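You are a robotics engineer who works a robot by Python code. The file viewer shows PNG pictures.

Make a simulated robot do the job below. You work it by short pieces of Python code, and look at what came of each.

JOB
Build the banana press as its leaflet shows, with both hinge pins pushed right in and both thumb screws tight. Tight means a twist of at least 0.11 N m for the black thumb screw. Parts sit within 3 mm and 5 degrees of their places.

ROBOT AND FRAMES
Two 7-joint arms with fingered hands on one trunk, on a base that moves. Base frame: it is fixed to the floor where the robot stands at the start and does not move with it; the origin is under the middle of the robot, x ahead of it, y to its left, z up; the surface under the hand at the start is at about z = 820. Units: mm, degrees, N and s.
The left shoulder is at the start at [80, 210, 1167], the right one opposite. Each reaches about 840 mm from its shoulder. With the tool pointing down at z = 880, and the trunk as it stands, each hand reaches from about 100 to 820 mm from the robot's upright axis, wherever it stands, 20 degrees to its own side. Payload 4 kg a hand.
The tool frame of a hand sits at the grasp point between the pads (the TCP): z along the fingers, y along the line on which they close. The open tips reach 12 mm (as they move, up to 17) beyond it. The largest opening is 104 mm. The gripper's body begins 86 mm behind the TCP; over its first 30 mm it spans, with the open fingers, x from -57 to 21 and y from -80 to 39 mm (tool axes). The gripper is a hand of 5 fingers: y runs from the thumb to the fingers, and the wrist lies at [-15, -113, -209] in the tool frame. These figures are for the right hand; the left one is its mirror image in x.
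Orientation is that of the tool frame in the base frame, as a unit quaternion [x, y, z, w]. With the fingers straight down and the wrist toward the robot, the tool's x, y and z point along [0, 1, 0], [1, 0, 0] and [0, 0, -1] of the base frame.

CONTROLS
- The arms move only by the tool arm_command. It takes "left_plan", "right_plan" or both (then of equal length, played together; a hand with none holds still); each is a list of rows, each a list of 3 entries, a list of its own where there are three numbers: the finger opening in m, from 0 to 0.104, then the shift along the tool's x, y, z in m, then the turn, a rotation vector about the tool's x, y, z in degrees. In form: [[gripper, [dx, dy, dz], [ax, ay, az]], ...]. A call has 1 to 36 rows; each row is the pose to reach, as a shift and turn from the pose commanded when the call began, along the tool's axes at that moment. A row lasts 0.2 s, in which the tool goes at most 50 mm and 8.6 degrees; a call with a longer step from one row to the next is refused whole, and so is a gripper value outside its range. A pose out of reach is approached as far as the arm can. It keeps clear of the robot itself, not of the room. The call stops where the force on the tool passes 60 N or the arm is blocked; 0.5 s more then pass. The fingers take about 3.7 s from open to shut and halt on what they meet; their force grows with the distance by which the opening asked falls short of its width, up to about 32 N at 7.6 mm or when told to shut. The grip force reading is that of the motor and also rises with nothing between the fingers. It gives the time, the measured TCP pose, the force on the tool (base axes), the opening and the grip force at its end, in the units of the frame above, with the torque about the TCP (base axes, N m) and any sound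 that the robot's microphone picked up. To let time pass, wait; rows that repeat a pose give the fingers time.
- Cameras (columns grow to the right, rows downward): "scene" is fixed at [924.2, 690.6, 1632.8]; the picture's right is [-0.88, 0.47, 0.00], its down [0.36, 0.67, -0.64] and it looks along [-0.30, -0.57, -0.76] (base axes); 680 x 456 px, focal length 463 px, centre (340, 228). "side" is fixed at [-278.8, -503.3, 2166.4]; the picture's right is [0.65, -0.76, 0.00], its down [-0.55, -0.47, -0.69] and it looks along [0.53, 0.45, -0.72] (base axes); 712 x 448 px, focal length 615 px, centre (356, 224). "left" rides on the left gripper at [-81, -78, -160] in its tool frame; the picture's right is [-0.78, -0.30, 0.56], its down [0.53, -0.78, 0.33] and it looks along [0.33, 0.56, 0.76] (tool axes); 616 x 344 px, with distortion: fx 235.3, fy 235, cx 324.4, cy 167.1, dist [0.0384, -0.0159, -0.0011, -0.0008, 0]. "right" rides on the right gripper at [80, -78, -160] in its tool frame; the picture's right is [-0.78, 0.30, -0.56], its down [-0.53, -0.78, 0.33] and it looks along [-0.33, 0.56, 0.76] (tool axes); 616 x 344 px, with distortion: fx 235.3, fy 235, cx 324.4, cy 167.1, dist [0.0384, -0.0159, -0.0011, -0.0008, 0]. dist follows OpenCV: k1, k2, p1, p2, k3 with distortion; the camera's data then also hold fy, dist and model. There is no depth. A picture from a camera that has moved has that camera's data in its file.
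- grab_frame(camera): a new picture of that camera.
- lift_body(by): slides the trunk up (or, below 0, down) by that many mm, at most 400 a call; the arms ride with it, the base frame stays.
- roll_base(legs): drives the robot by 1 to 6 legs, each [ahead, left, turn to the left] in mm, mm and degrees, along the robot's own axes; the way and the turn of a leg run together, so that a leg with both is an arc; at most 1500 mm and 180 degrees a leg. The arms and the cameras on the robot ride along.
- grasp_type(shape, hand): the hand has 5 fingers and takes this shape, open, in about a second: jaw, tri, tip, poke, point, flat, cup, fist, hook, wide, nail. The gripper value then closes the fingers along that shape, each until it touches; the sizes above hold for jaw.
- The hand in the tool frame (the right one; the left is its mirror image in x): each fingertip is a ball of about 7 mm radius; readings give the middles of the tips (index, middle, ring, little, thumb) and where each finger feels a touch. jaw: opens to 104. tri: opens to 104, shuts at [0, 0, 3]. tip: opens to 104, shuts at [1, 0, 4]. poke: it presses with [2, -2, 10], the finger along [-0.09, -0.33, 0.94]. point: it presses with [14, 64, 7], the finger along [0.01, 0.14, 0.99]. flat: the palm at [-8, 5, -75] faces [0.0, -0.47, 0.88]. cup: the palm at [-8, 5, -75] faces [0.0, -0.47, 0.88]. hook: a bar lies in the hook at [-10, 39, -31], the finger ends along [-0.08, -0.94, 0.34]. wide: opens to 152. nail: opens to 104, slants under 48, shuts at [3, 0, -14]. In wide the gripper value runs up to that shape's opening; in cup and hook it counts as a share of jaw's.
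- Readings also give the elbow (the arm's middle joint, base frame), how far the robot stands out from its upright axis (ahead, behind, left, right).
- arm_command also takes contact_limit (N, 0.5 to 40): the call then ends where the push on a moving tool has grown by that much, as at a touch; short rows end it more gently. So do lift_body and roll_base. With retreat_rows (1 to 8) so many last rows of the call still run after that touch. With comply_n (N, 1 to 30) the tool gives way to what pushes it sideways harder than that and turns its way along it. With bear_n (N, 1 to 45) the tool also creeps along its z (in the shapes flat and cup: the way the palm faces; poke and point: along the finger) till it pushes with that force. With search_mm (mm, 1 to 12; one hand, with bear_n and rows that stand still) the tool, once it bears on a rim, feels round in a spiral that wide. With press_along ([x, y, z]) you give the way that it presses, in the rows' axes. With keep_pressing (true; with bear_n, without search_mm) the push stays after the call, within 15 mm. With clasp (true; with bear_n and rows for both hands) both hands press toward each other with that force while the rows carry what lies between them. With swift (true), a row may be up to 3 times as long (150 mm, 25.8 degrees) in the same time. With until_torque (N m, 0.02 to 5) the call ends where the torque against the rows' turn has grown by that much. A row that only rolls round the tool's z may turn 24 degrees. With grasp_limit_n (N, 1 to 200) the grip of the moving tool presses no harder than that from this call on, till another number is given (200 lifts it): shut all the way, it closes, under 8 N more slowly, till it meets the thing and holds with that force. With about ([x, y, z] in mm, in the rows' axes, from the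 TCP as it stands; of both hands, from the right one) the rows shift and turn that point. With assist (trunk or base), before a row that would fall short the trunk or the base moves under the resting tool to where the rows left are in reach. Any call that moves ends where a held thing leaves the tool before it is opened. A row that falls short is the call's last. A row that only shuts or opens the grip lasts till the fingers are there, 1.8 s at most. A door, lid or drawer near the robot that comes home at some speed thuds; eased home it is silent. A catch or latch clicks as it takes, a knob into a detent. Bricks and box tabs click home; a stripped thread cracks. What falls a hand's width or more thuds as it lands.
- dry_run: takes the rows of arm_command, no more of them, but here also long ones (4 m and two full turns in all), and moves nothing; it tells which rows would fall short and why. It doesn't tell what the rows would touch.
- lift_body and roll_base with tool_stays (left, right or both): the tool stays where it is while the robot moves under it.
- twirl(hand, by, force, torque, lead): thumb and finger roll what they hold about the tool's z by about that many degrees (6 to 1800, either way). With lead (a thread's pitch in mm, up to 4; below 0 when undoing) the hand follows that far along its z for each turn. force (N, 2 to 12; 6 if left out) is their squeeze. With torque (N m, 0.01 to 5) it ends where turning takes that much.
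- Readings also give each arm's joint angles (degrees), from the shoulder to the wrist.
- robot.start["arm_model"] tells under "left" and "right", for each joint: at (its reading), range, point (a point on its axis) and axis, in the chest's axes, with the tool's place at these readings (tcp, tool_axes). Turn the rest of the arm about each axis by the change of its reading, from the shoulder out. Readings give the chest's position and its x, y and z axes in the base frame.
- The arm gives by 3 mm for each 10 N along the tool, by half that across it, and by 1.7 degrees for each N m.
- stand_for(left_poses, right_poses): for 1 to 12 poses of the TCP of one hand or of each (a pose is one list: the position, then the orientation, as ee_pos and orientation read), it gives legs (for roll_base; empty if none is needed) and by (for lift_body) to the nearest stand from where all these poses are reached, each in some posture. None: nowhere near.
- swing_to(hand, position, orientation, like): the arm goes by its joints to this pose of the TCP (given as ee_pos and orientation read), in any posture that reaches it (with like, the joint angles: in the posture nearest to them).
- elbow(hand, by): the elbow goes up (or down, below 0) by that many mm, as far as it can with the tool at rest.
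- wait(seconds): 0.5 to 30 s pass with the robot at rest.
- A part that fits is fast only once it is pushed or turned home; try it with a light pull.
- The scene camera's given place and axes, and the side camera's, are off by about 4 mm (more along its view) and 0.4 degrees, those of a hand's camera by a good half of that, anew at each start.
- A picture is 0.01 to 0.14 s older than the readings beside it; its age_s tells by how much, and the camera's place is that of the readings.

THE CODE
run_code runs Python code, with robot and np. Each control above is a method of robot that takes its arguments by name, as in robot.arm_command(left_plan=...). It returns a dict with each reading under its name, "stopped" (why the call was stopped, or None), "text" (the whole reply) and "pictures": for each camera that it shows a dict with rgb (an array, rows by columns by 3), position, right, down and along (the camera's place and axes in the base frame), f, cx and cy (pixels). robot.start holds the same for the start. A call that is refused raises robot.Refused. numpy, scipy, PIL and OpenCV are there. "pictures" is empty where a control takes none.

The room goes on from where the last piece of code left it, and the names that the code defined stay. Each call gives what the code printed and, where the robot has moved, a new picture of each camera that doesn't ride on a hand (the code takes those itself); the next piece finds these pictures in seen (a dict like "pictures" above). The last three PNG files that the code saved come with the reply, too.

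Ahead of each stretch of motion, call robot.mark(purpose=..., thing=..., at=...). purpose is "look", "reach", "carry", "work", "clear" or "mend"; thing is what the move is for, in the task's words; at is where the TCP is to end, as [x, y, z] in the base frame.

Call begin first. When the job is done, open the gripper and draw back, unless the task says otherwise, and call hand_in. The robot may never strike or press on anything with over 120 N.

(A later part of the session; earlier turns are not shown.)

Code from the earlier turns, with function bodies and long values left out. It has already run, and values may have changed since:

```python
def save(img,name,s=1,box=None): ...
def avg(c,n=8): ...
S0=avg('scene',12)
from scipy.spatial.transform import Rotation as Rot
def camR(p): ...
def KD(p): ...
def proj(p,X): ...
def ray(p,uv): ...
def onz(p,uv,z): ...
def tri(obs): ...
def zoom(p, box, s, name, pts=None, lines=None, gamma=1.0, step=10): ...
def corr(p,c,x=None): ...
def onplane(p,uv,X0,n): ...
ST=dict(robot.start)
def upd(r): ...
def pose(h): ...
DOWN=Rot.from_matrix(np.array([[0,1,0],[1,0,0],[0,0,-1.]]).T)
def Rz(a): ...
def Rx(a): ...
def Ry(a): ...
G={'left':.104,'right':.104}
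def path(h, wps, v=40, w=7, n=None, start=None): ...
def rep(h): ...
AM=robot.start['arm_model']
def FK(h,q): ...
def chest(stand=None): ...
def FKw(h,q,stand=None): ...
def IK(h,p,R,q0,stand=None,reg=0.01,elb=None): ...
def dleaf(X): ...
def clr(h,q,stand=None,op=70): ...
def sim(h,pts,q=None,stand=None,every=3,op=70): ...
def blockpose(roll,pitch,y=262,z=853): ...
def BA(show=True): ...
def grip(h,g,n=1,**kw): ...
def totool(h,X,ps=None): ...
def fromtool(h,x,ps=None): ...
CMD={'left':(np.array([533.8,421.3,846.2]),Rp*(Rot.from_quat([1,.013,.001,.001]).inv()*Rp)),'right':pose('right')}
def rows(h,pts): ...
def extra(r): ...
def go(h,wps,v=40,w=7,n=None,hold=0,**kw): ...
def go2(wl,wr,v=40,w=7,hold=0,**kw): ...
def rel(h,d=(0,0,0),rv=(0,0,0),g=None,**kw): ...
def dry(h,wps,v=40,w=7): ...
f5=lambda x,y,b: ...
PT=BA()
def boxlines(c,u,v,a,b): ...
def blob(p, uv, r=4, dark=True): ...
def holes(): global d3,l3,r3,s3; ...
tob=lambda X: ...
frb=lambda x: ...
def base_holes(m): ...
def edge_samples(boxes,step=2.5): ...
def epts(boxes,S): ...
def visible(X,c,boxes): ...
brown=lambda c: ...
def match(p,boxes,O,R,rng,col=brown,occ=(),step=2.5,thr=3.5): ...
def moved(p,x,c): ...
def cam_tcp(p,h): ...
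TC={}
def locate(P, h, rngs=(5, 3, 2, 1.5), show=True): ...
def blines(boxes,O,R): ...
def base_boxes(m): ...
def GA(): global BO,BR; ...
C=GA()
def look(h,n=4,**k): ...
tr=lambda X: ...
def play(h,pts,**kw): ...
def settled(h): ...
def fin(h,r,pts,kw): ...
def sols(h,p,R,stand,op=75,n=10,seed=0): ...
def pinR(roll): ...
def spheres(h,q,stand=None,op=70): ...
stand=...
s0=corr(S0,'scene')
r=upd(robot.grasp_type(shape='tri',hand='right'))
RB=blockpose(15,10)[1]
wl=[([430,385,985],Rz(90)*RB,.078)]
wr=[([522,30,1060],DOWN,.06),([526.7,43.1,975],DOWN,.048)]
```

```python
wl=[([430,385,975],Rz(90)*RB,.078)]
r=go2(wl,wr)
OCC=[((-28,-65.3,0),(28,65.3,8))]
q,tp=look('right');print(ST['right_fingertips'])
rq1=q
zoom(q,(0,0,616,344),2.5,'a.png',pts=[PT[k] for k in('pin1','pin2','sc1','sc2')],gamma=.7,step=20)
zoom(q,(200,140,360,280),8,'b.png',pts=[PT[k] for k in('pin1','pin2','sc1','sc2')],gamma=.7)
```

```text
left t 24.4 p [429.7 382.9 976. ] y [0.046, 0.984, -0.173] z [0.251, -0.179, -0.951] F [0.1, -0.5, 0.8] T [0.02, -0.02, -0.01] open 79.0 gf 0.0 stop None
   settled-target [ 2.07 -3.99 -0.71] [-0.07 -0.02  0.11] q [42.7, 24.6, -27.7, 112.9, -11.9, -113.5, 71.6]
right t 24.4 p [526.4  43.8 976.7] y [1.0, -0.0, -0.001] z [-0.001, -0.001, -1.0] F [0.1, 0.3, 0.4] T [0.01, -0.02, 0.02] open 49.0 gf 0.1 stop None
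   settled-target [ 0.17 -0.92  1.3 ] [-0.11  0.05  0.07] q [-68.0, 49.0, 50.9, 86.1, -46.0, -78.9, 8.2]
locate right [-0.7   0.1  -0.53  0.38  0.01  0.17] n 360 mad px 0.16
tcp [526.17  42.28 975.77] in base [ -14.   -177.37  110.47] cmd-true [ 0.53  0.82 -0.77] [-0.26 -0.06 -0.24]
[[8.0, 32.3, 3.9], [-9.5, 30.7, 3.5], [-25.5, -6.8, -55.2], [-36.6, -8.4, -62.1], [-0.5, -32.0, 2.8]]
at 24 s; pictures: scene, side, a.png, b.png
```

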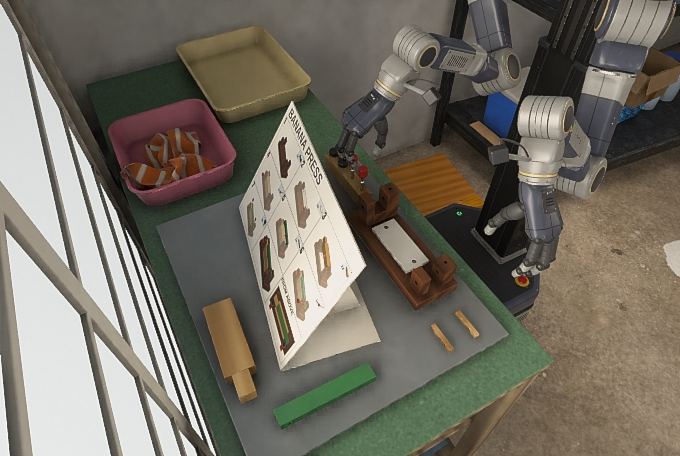

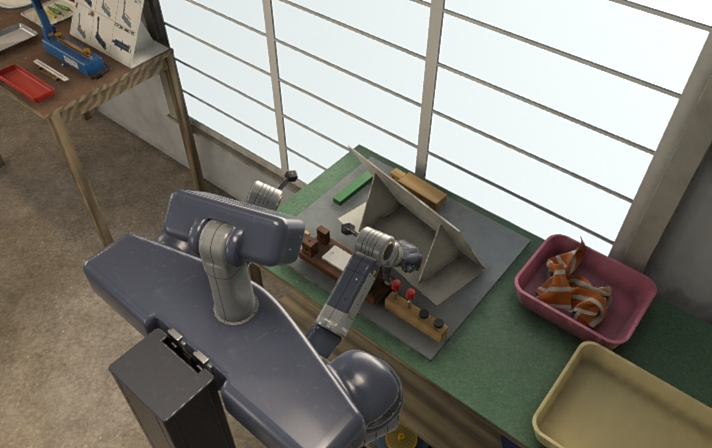

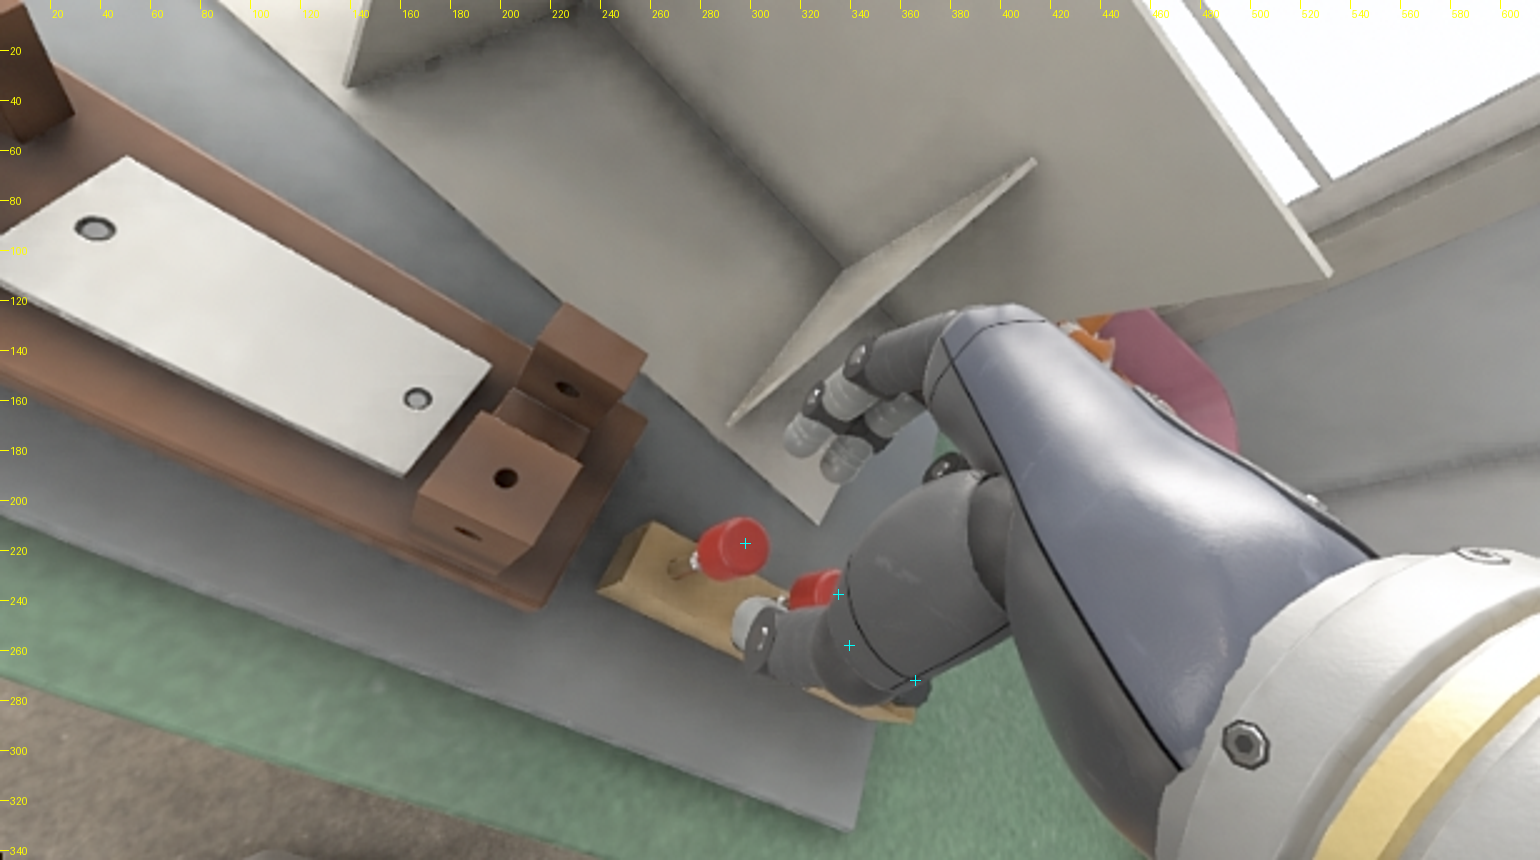

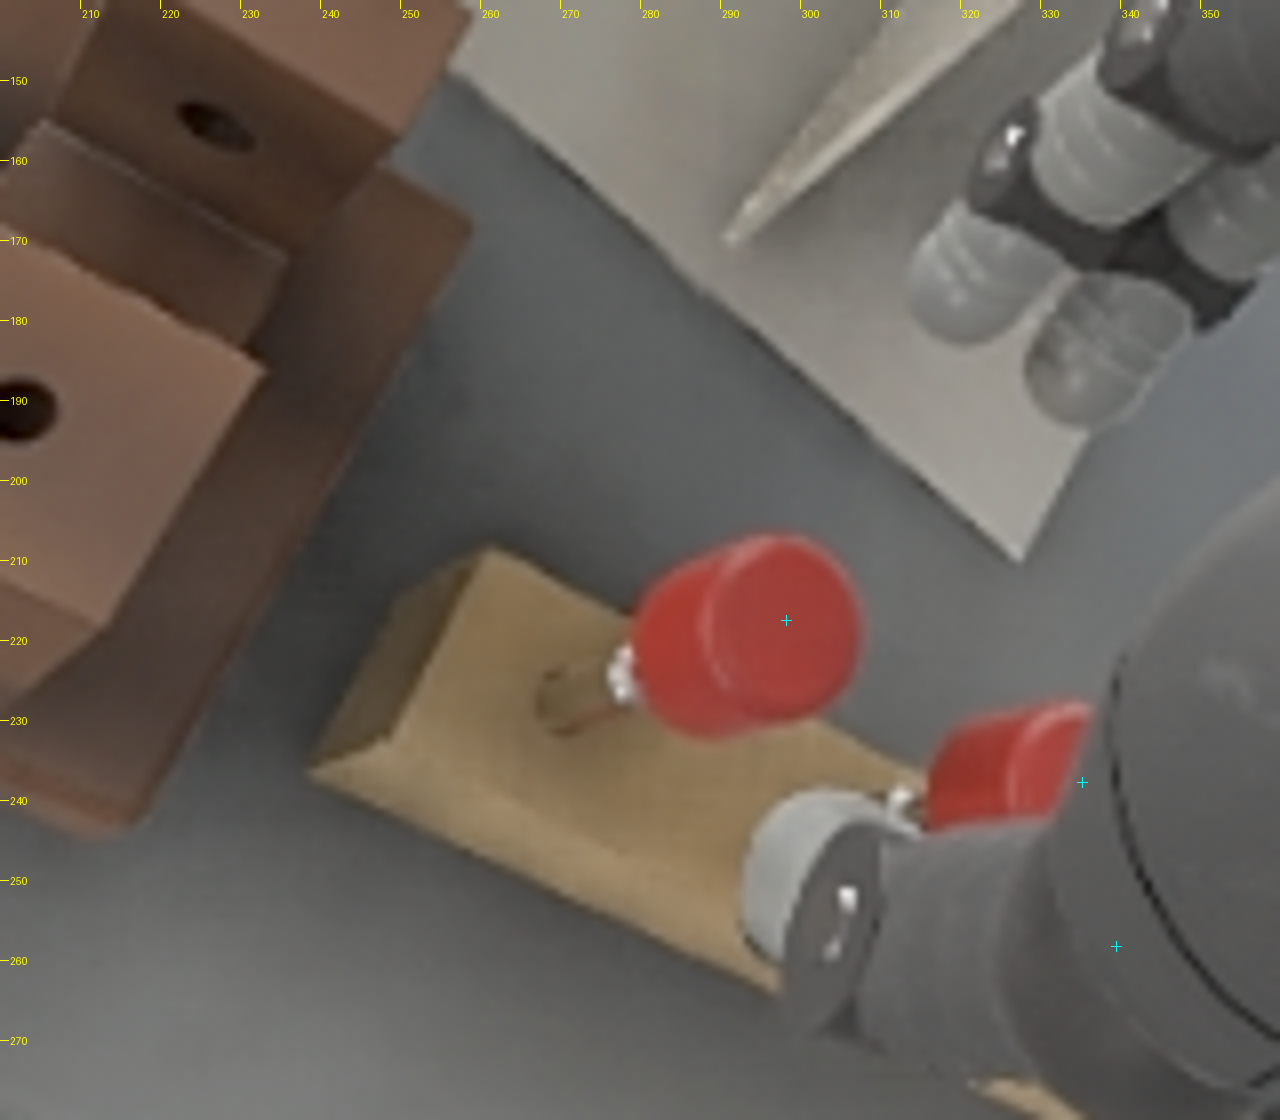

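```python
X,e=tri([(rq1,(297.7,218.5)),(C['R0'],(158.5,191)),(C['S0'],(363.2,168.3))]);print(X,e,onz(rq1,(297.7,218.5),X[2]))
print('head bottom',onplane(rq1,(288.3,221.8),X,[1,-1,0]),'foot',onplane(rq1,(270.5,227.7),X,[1,-1,0]))
Xp=onz(rq1,(297.7,218.5),X[2]);off=CMD['right'][0]-tp[0]
r=go('right',[(Xp+off+[0,.2,-5.5],DOWN,.036)],v=18)
q,tp=look('right')
r=grip('right',0.0,2,grasp_limit_n=20)
q,tp=look('right');rq2=q;tp2=tp
zoom(q,(240,140,380,260),9,'a.png',pts=[Xp],gamma=.7)
s=corr(avg('scene',6),'scene');zoom(s,(325,125,405,205),12,'b.png',pts=[Xp],gamma=.7)
```

```text
[526.38  42.96 938.74] [[0.4, -0.5], [-0.4, 0.4], [-0.0, 0.0]] [525.76  43.09 938.74]
head bottom [526.16  42.74 917.84] foot [526.51  43.09 871.8 ]
right t 25.6 p [526.6  42.1 933.1] y [1.0, -0.0, -0.001] z [-0.001, -0.001, -1.0] F [0.2, -0.4, -0.1] T [0.01, -0.02, -0.05] open 33.7 gf 0.1 stop None
   settled-target [-0.33 -0.8  -0.1 ] [-0.04 -0.01  0.08] q [-69.4, 44.7, 53.7, 83.9, -43.9, -73.4, 10.8]
locate right [ 0.36 -1.23  0.63  0.28  0.1   0.14] n 334 mad px 0.18
tcp [526.31  42.08 933.  ] in base [ -13.83 -177.62   67.71] cmd-true [-0.03  2.03 -0.53] [-0.24 -0.08 -0.22]
right t 27.5 p [525.9  42.3 934.6] y [1.0, -0.0, -0.001] z [-0.001, -0.001, -1.0] F [-0.3, 1.1, 0.4] T [0.01, -0.03, -0.04] open 10.1 gf 13.7 stop None
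[[9.8, 11.8, 5.3], [-7.9, 12.3, 4.1], [-24.2, -7.2, -62.0], [-35.9, -6.8, -67.8], [-1.3, -14.9, 3.0]] ['right_touch: [[6.7, 7.9, 5.1], [-5.7, 9.9, 4.1], -, -, [-0.8, -10.0, 3.7]]']
locate right [ 0.36 -1.21  0.63  0.27  0.09  0.13] n 336 mad px 0.17
tcp [526.25  42.09 933.57] in base [ -13.89 -177.6    68.27] cmd-true [ 0.04  2.01 -1.1 ] [-0.23 -0.03 -0.22]
at 28 s; pictures: scene, side, a.png, b.png
```

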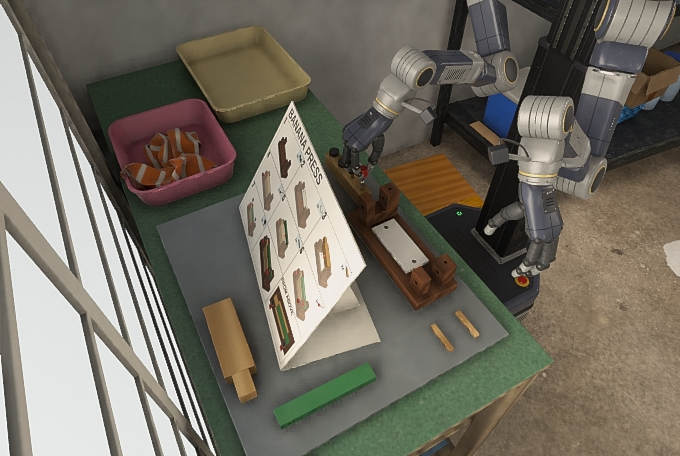

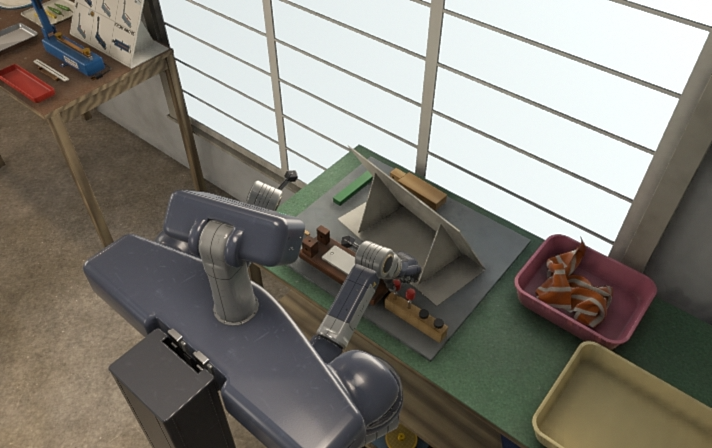

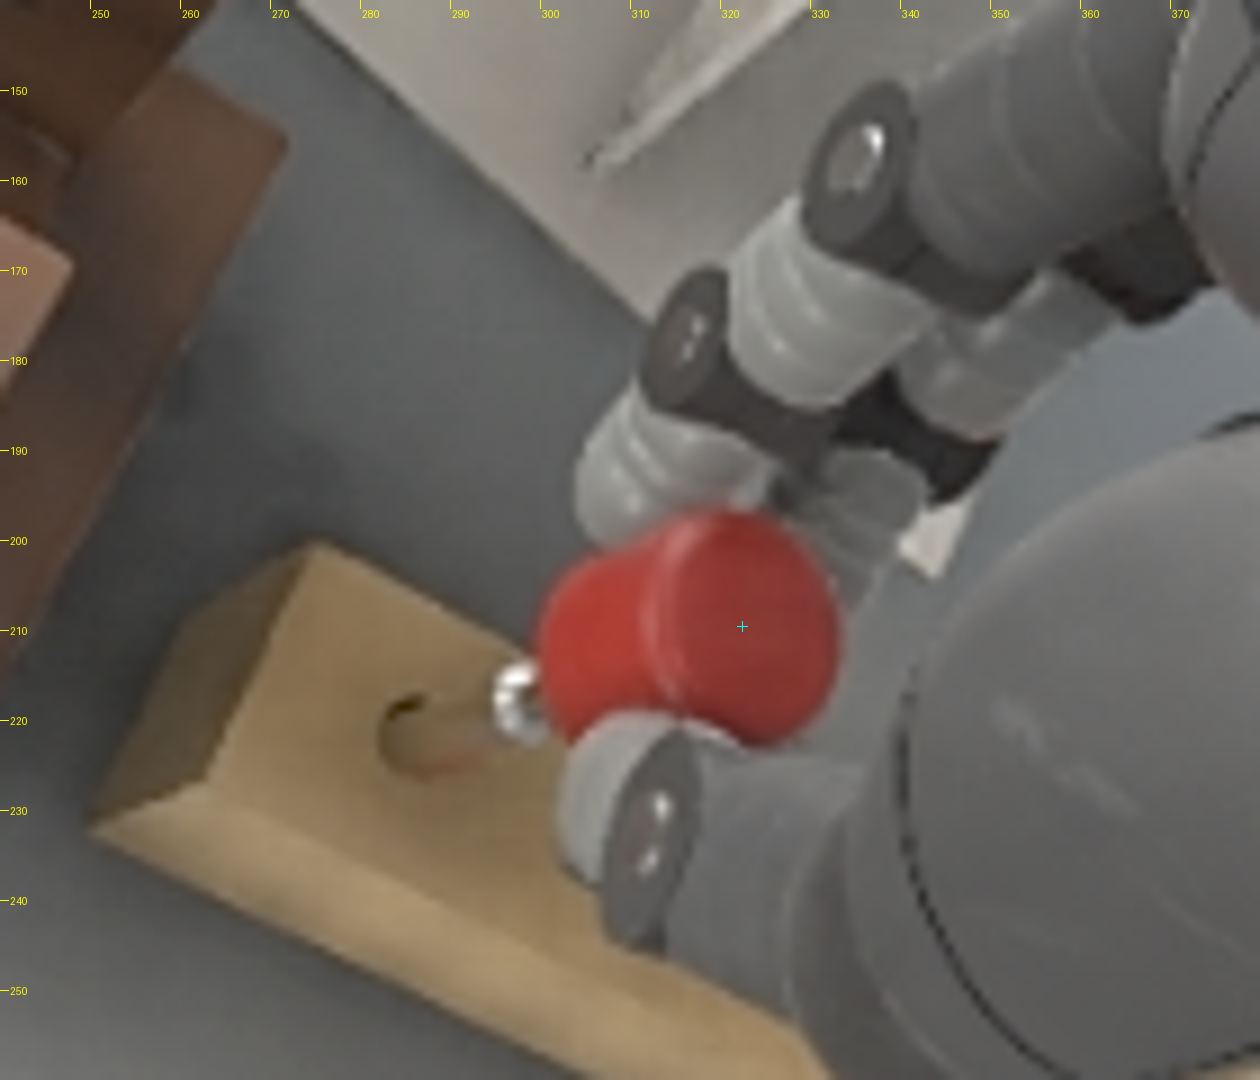

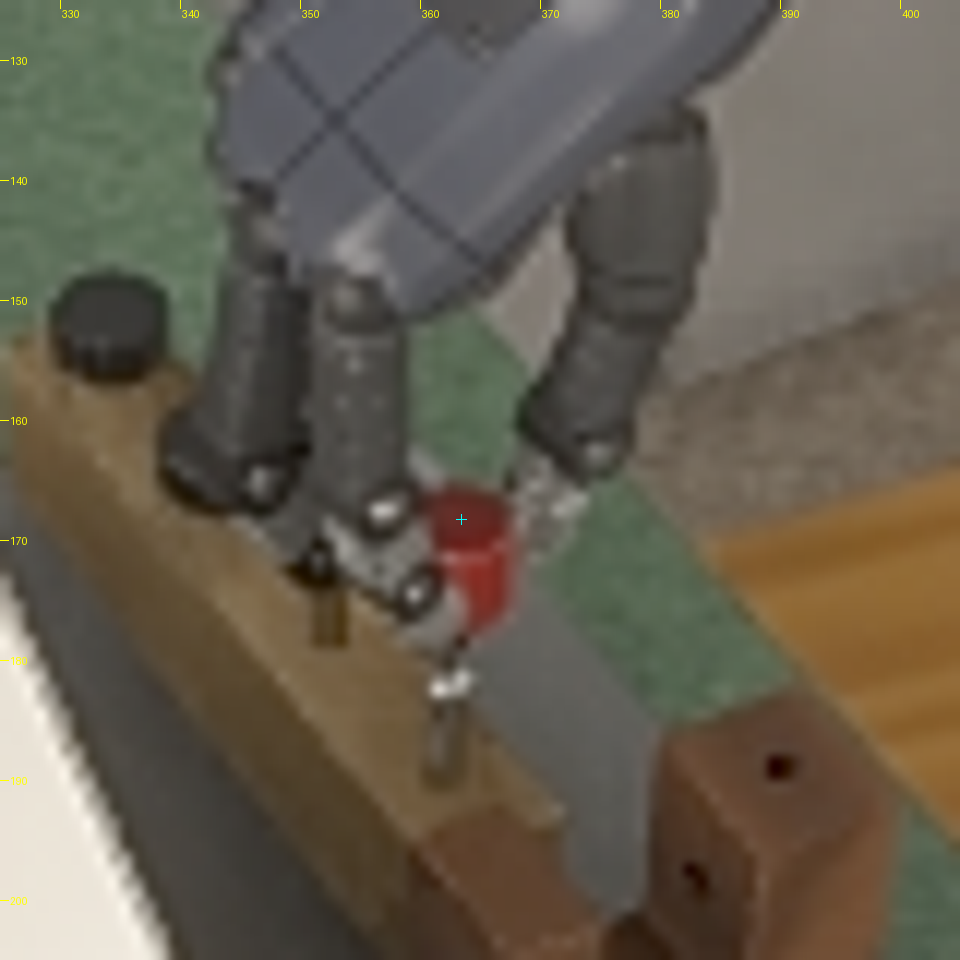

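```python
p=CMD['right'][0].copy()
robot.mark(purpose="carry",thing="first hinge pin",at=[535,-60,1020])
r=go('right',[(p+[0,0,50],DOWN,0)],v=14)
q,tp=look('right');rq3=q;tp3=tp
s=corr(avg('scene',6),'scene');d=corr(avg('side',6),'side');sP=s;dP=d
pin_t=np.array([1.0,-.5,-5.2])
pp=[fromtool('right',pin_t+[0,0,z],tp) for z in(0,21,90,100,110)]
zoom(q,(240,160,350,260),10,'a.png',pts=pp,gamma=.7)
zoom(s,(335,135,395,205),14,'b.png',pts=pp,gamma=.7)
zoom(d,(370,260,430,320),14,'c.png',pts=pp,gamma=.7)
```

```text
right t 29.2 p [525.8  42.7 982.2] y [1.0, -0.0, -0.001] z [-0.001, -0.001, -1.0] F [-1.0, -0.7, -0.1] T [-0.02, -0.02, -0.03] open 9.9 gf 19.4 stop None
   settled-target [ 1.31 -0.15 -0.45] [-0.06 -0.03  0.02] q [-67.8, 50.0, 50.5, 86.2, -46.6, -79.7, 7.9]
   > right_touch: [[5.8, 7.5, 5.1], [-7.0, 8.8, 4.1], -, -, [0.0, -9.8, 3.3]]
locate right [-0.86 -1.2  -0.12  0.25  0.08  0.21] n 381 mad px 0.18
tcp [526.74  42.76 981.9 ] in base [ -13.43 -176.9   116.6 ] cmd-true [-0.45  1.35  0.57] [-0.19 -0.06 -0.23]
at 29 s; pictures: scene, side, a.png, b.png, c.png
```

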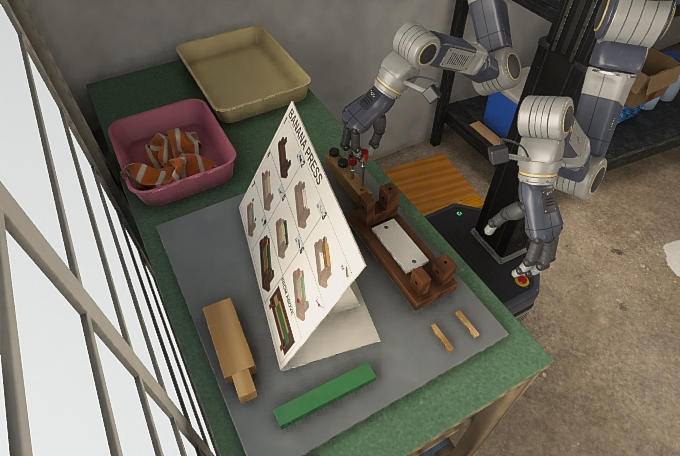

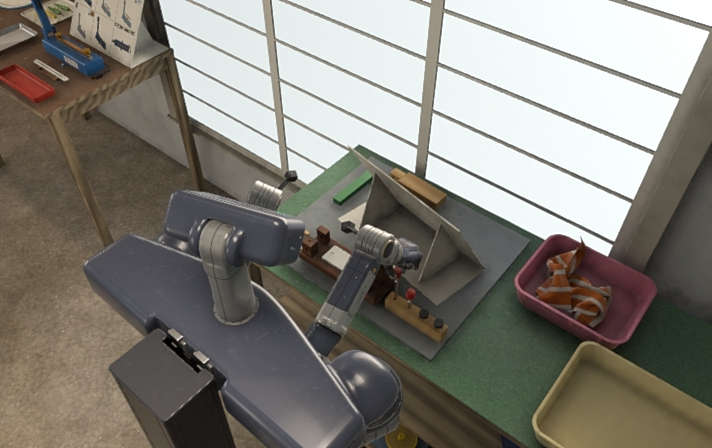

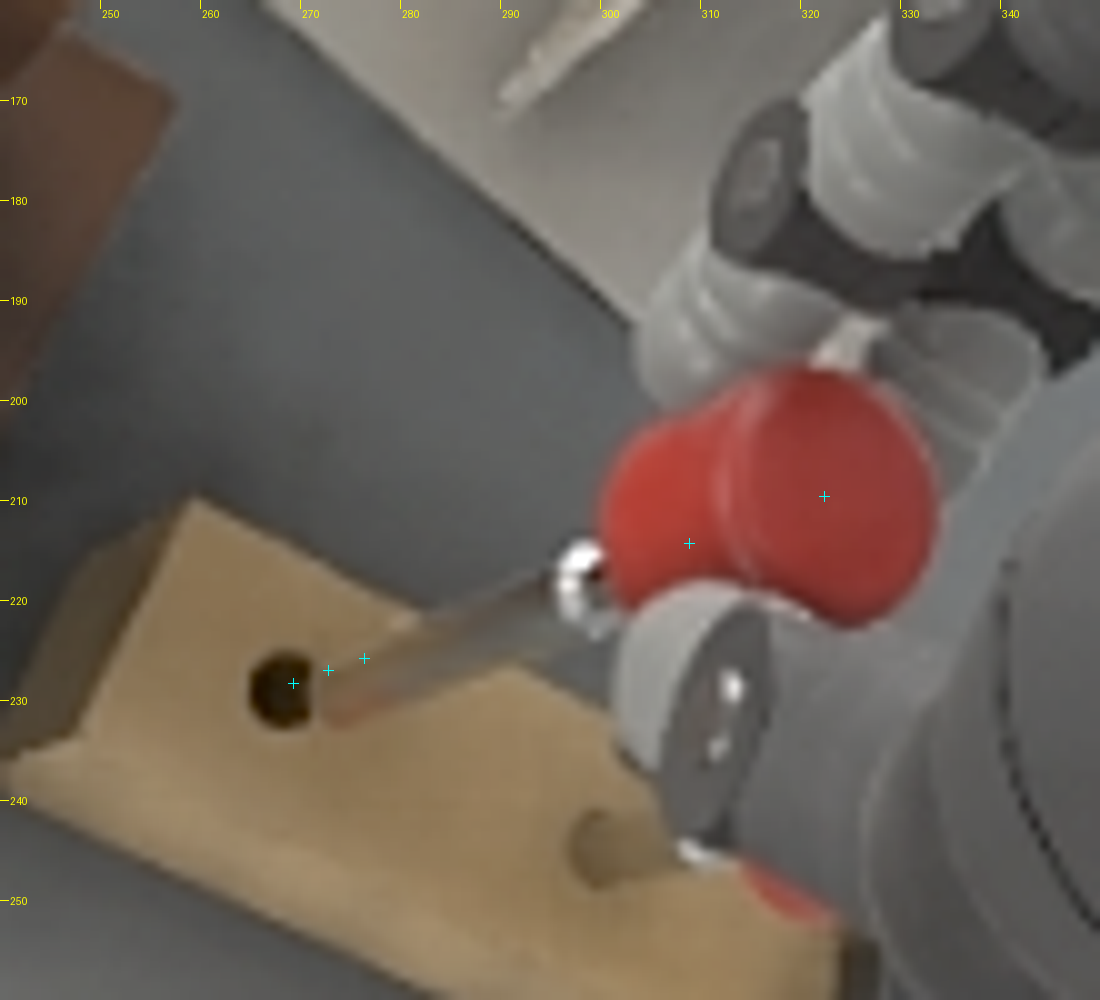

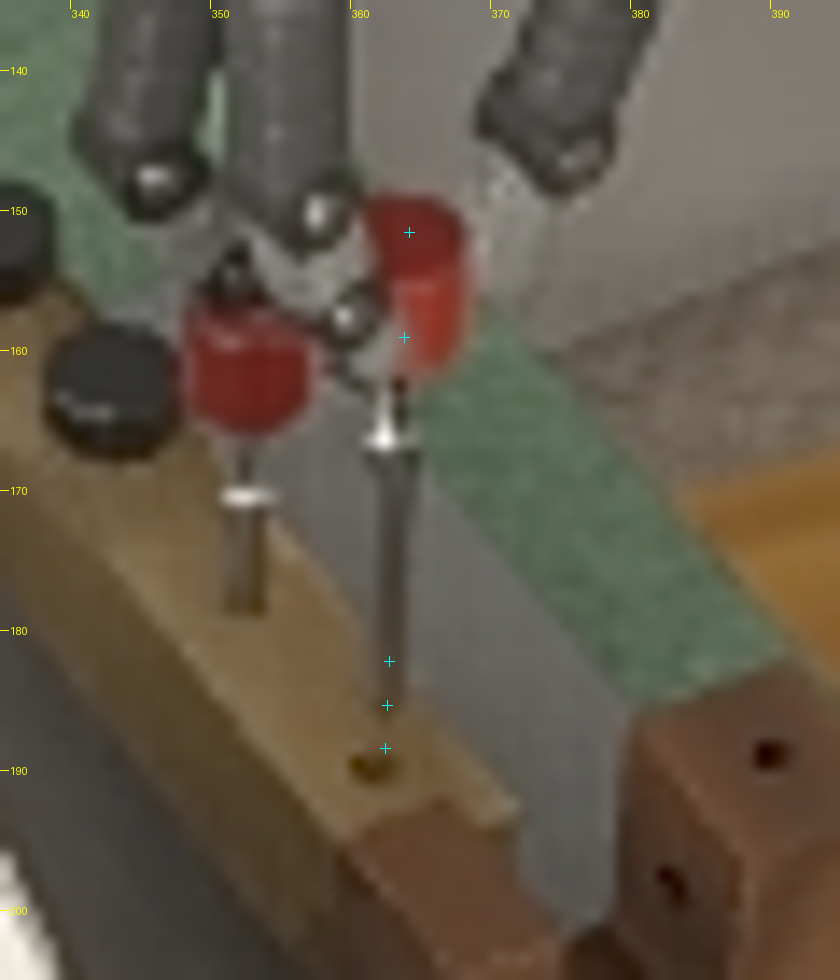

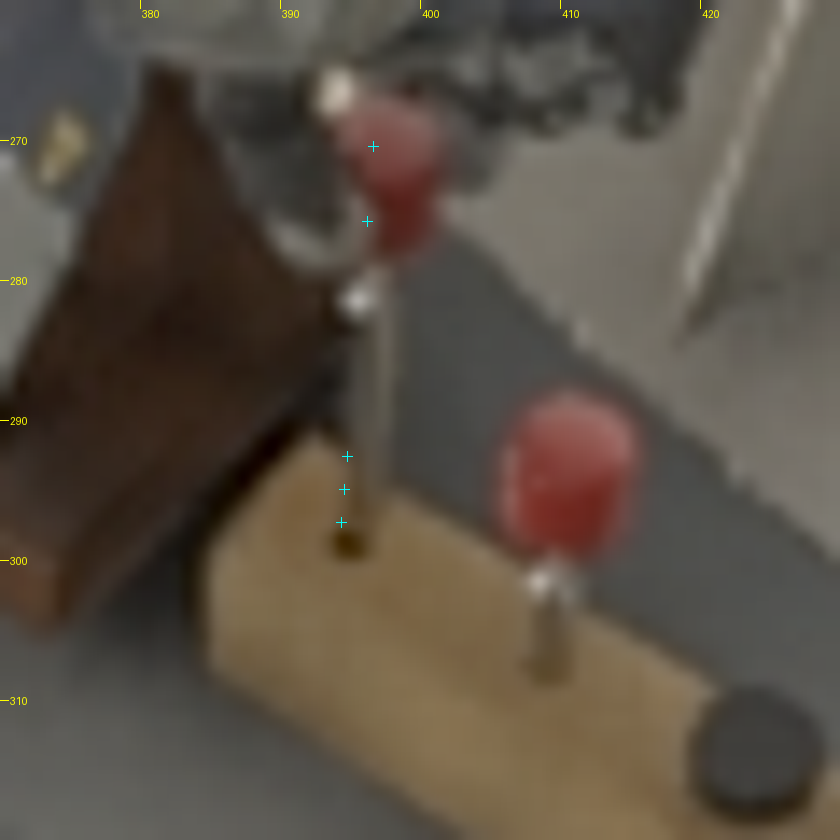

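```python
wr=[([528,30,1015],Rx(15)*DOWN,0),([530,-60,1020],Rz(90)*pinR(85),0)]
dry('right',wr);sim('right',path('right',wr,start=CMD['right']),op=22)
r=go('right',wr)
def stand_now(): return np.array(ST['robot x, y, heading'],float)
def leg_to(a,b):
    # the arc leg from stand a to stand b
    d=Rz(-a[2]).apply([b[0]-a[0],b[1]-a[1],0]);th=b[2]-a[2];t=np.radians(th)
    k=1 if abs(t)<1e-6 else (t/2)/np.sin(t/2)
    v=Rz(-th/2).apply(d)*k;return [float(v[0]),float(v[1]),float(th)]
legs=[leg_to(stand_now(),(230,875,-90)),leg_to((230,875,-90),(420,872,-90))];print(legs)
```

```text
every row is in reach
right fingertips at the last pose, as now bent (base frame): [[539.0, -56.0, 1032.0], [543.0, -57.0, 1012.0], [529.0, -127.0, 996.0], [529.0, -131.0, 984.0], [514.0, -58.0, 1020.0]]
0 [527.  42. 988.] q [-67.  50.  51.  87. -44. -80.   7.] err 0.0 elb [ 152.    2. 1048.] palm 90
3 [ 528.   24. 1016.] q [-63.  50.  58.  97. -25. -84.   1.] err 0.0 elb [ 166.   -2. 1049.] palm 77
6 [ 529.    1. 1018.] q [-58.  46.  69. 101.   0. -86.  -4.] err 0.0 elb [ 176.  -18. 1038.] palm 72
9 [ 530.  -24. 1020.] q [-52.  44.  81.  97.  25. -90.  -8.] err 0.0 elb [ 189.  -35. 1030.] fing 81
12 [ 530.  -51. 1020.] q [-45.  43.  92.  85.  44. -96. -12.] err 0.0 elb [ 209.  -49. 1030.] fing 89
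14 [ 530.  -60. 1020.] q [-43.  43.  94.  81.  48. -98. -13.] err 0.0 elb [ 217.  -55. 1031.] fing 93
right t 32.7 p [ 530.6  -62.3 1020.5] y [0.996, 0.02, 0.086] z [-0.02, 1.0, -0.005] F [0.0, -0.1, -1.5] T [0.03, -0.01, -0.01] open 8.6 gf 19.9 stop None
   settled-target [-0.86 -2.15 -0.87] [-0.08 -0.05 -0.1 ] q [-42.1, 49.3, 101.1, 81.9, 39.9, -103.5, -17.6]
   > right_touch: [[7.3, 3.6, 3.2], [-5.6, 11.1, 4.2], -, -, [-1.9, -10.0, 2.8]]
[[-507.137994760944, 865.40996386525, -89.9], [3.000000000000042, 190.0, 0.0]]
at 33 s; pictures: scene, side
```

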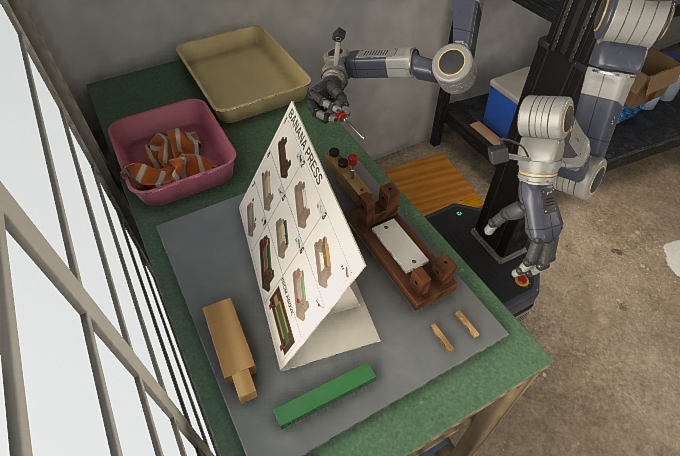

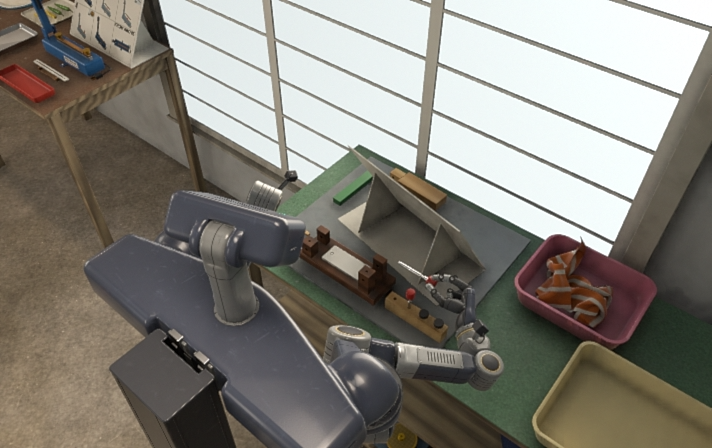

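```python
print(ST['right_fingertips'])
q=corr(avg('right',4),'right');tp=settled('right')
s=corr(avg('scene',6),'scene');d=corr(avg('side',6),'side')
pp=[fromtool('right',pin_t+[0,0,z],tp) for z in(0,21,100)]
zoom(q,(240,160,350,260),10,'a.png',pts=pp,gamma=.7)
zoom(s,(305,85,385,155),14,'b.png',pts=pp,gamma=.7)
zoom(d,(390,250,470,320),14,'c.png',pts=pp,gamma=.7)
```

```text
[[11.2, 6.3, 3.4], [-8.1, 14.4, 4.4], [-24.6, -4.0, -65.7], [-37.2, -5.0, -69.9], [-1.1, -14.3, 2.8]]
at 33 s; pictures: a.png, b.png, c.png
```

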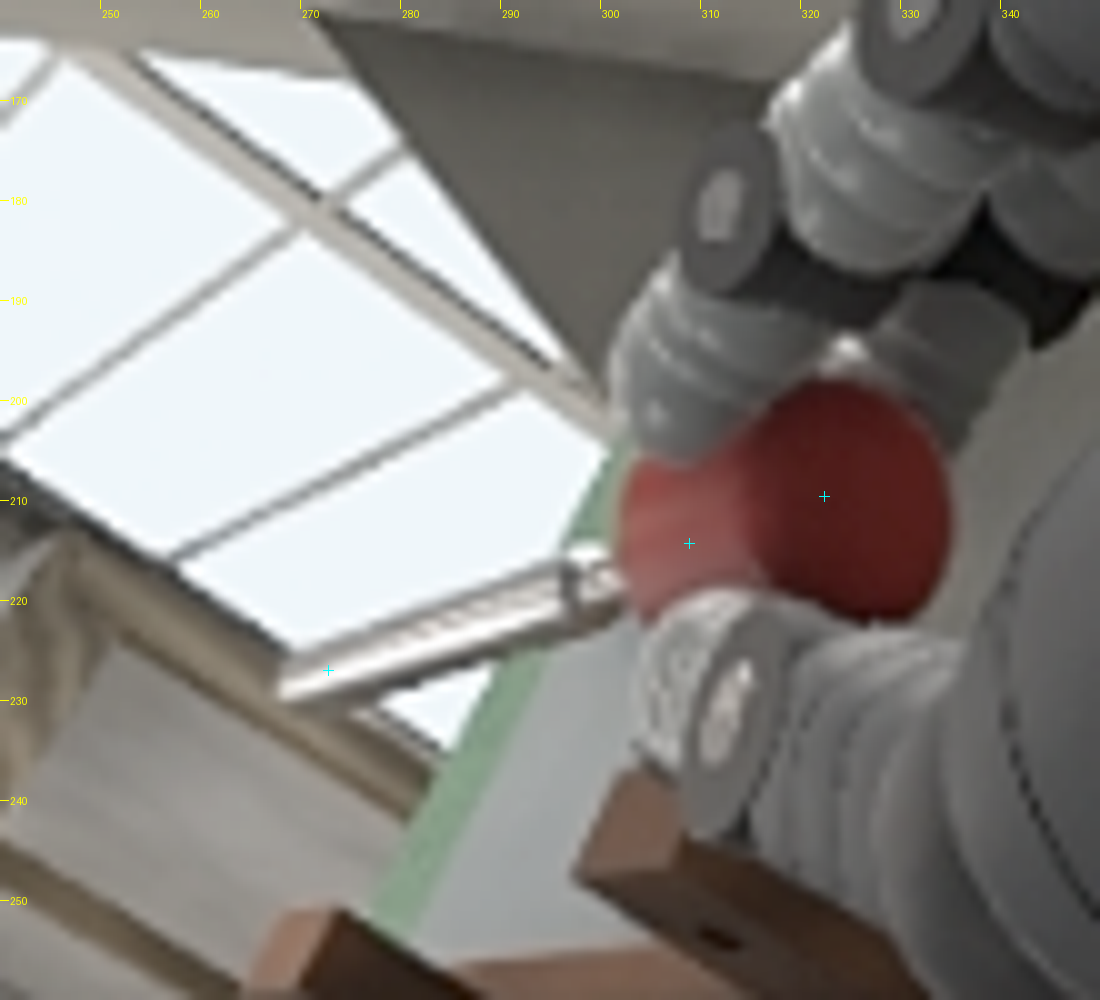

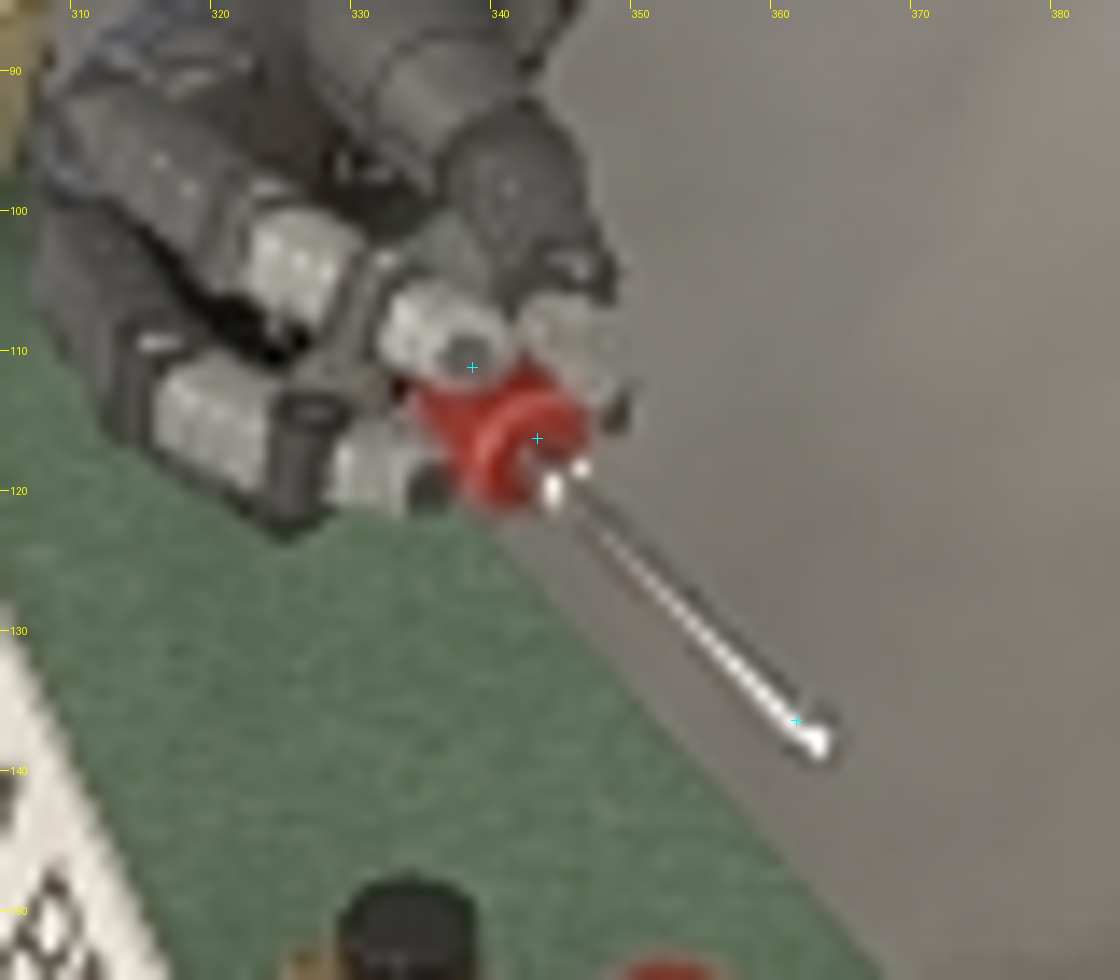

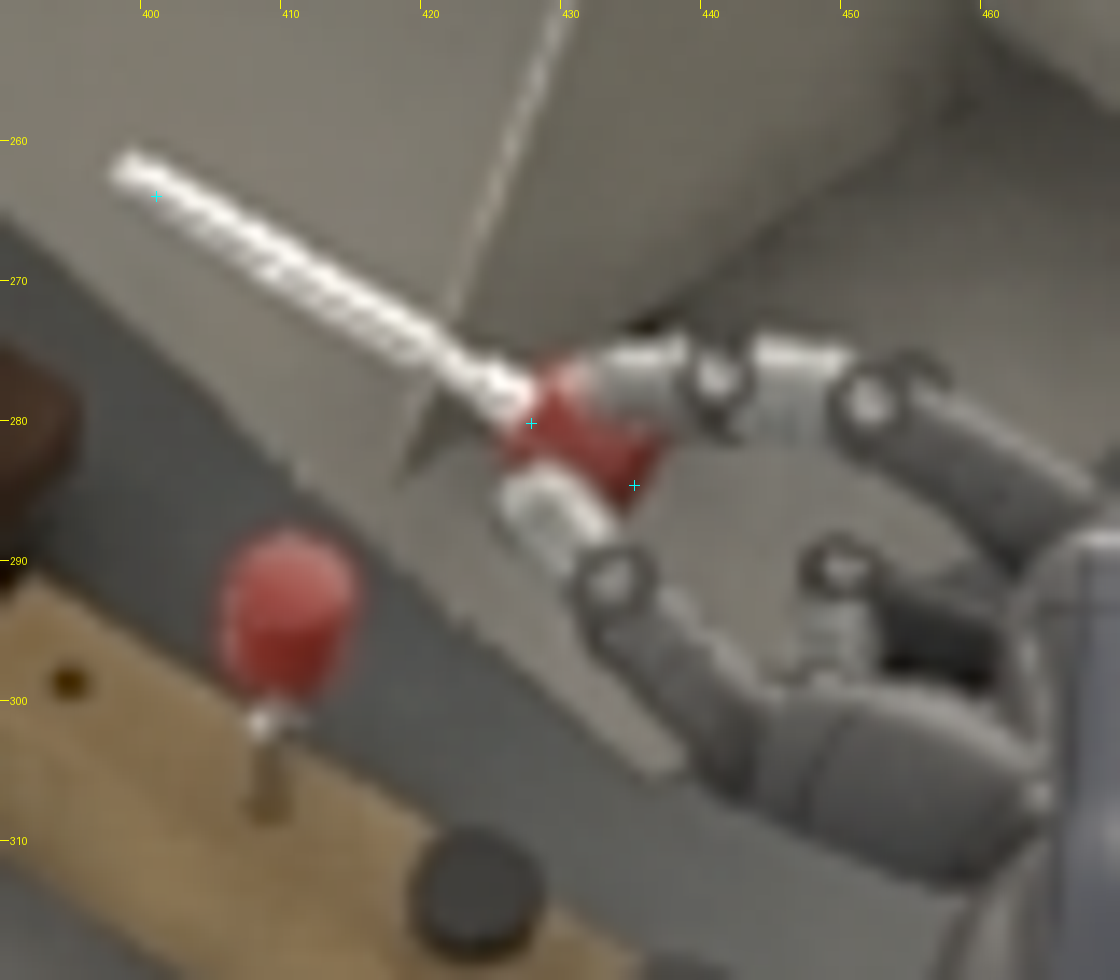

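```python
def redc(p,box=(290,185,345,235)):
    a=p['rgb'][box[1]:box[3],box[0]:box[2]].astype(float);w=np.clip((a[...,0]/(a[...,1]+1)-1.2)/.4,0,1)
    yy,xx=np.mgrid[box[1]:box[3],box[0]:box[2]];return np.array([(w*xx).sum()/w.sum(),(w*yy).sum()/w.sum(),w.sum()])
print(redc(q))
r=upd(robot.wait(seconds=2));print(ST['right_fingertips'],ST['right_opening'],ST['right_grasp_force']);extra(r)
q=corr(avg('right',4),'right');print(redc(q))
zoom(q,(240,160,350,260),8,'a.png',pts=pp,gamma=.7)
```

```text
[319.56 210.24 601.68]
[[6.5, 7.8, 2.0], [-8.9, 14.0, 4.7], [-24.6, -4.0, -65.7], [-37.2, -5.0, -69.9], [1.2, -15.0, 3.1]] 9.9 13.8
   > left_mean force: [0.07, -0.01, 0.0]
   > right_mean force: [0.19, 0.2, -0.45]
   > right_touch: [[3.8, 5.6, 4.1], [-7.2, 10.8, 5.3], -, -, [-0.1, -9.4, 2.8]]
[321.66 210.79 518.9 ]
at 35 s; pictures: scene, side, a.png
```

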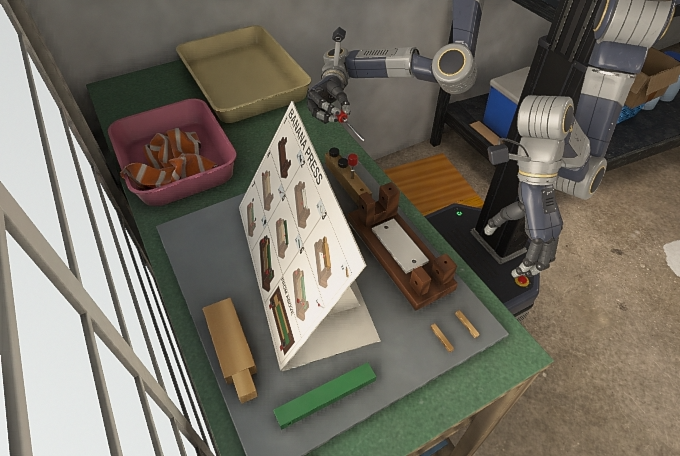

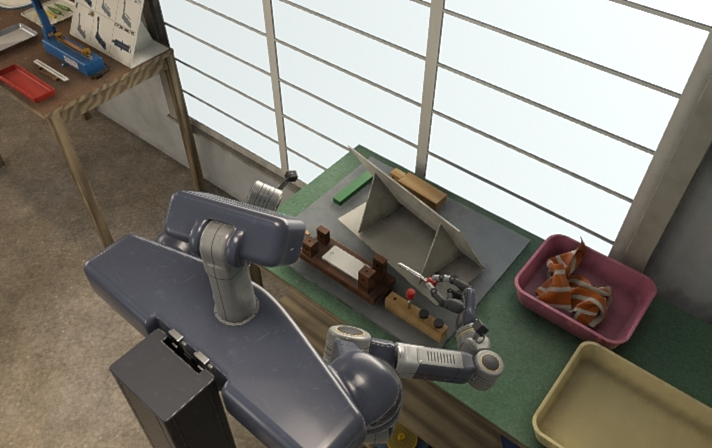

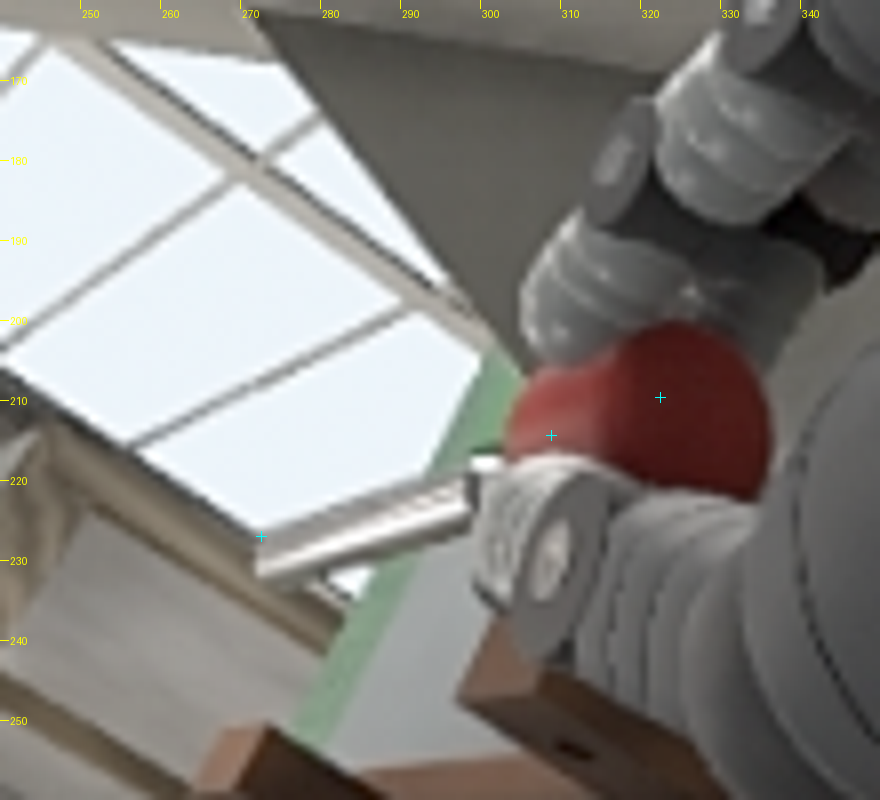

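```python
q=corr(avg('right',2),'right');print(redc(q))
r=grip('right',0.0,1,grasp_limit_n=12)
q=corr(avg('right',3),'right');print(redc(q))
zoom(q,(240,160,350,260),8,'a.png',pts=pp,gamma=.7)
```

```text
[321.67 210.77 518.56]
right t 35.4 p [ 530.7  -62.2 1020.4] y [0.996, 0.019, 0.087] z [-0.019, 1.0, -0.006] F [-0.6, -0.8, -0.5] T [0.02, 0.0, -0.01] open 9.9 gf 9.0 stop None
[[7.4, 6.6, 3.1], [-7.7, 14.8, 4.4], [-24.6, -4.0, -65.7], [-37.2, -5.0, -69.9], [-1.5, -15.5, 3.5]] ['right_touch: [[4.3, 3.7, 2.7], [-7.7, 11.0, 3.9], -, -, [-2.1, -10.3, 2.0]]']
[322.83 211.92 560.9 ]
at 35 s; pictures: scene, side, a.png
```

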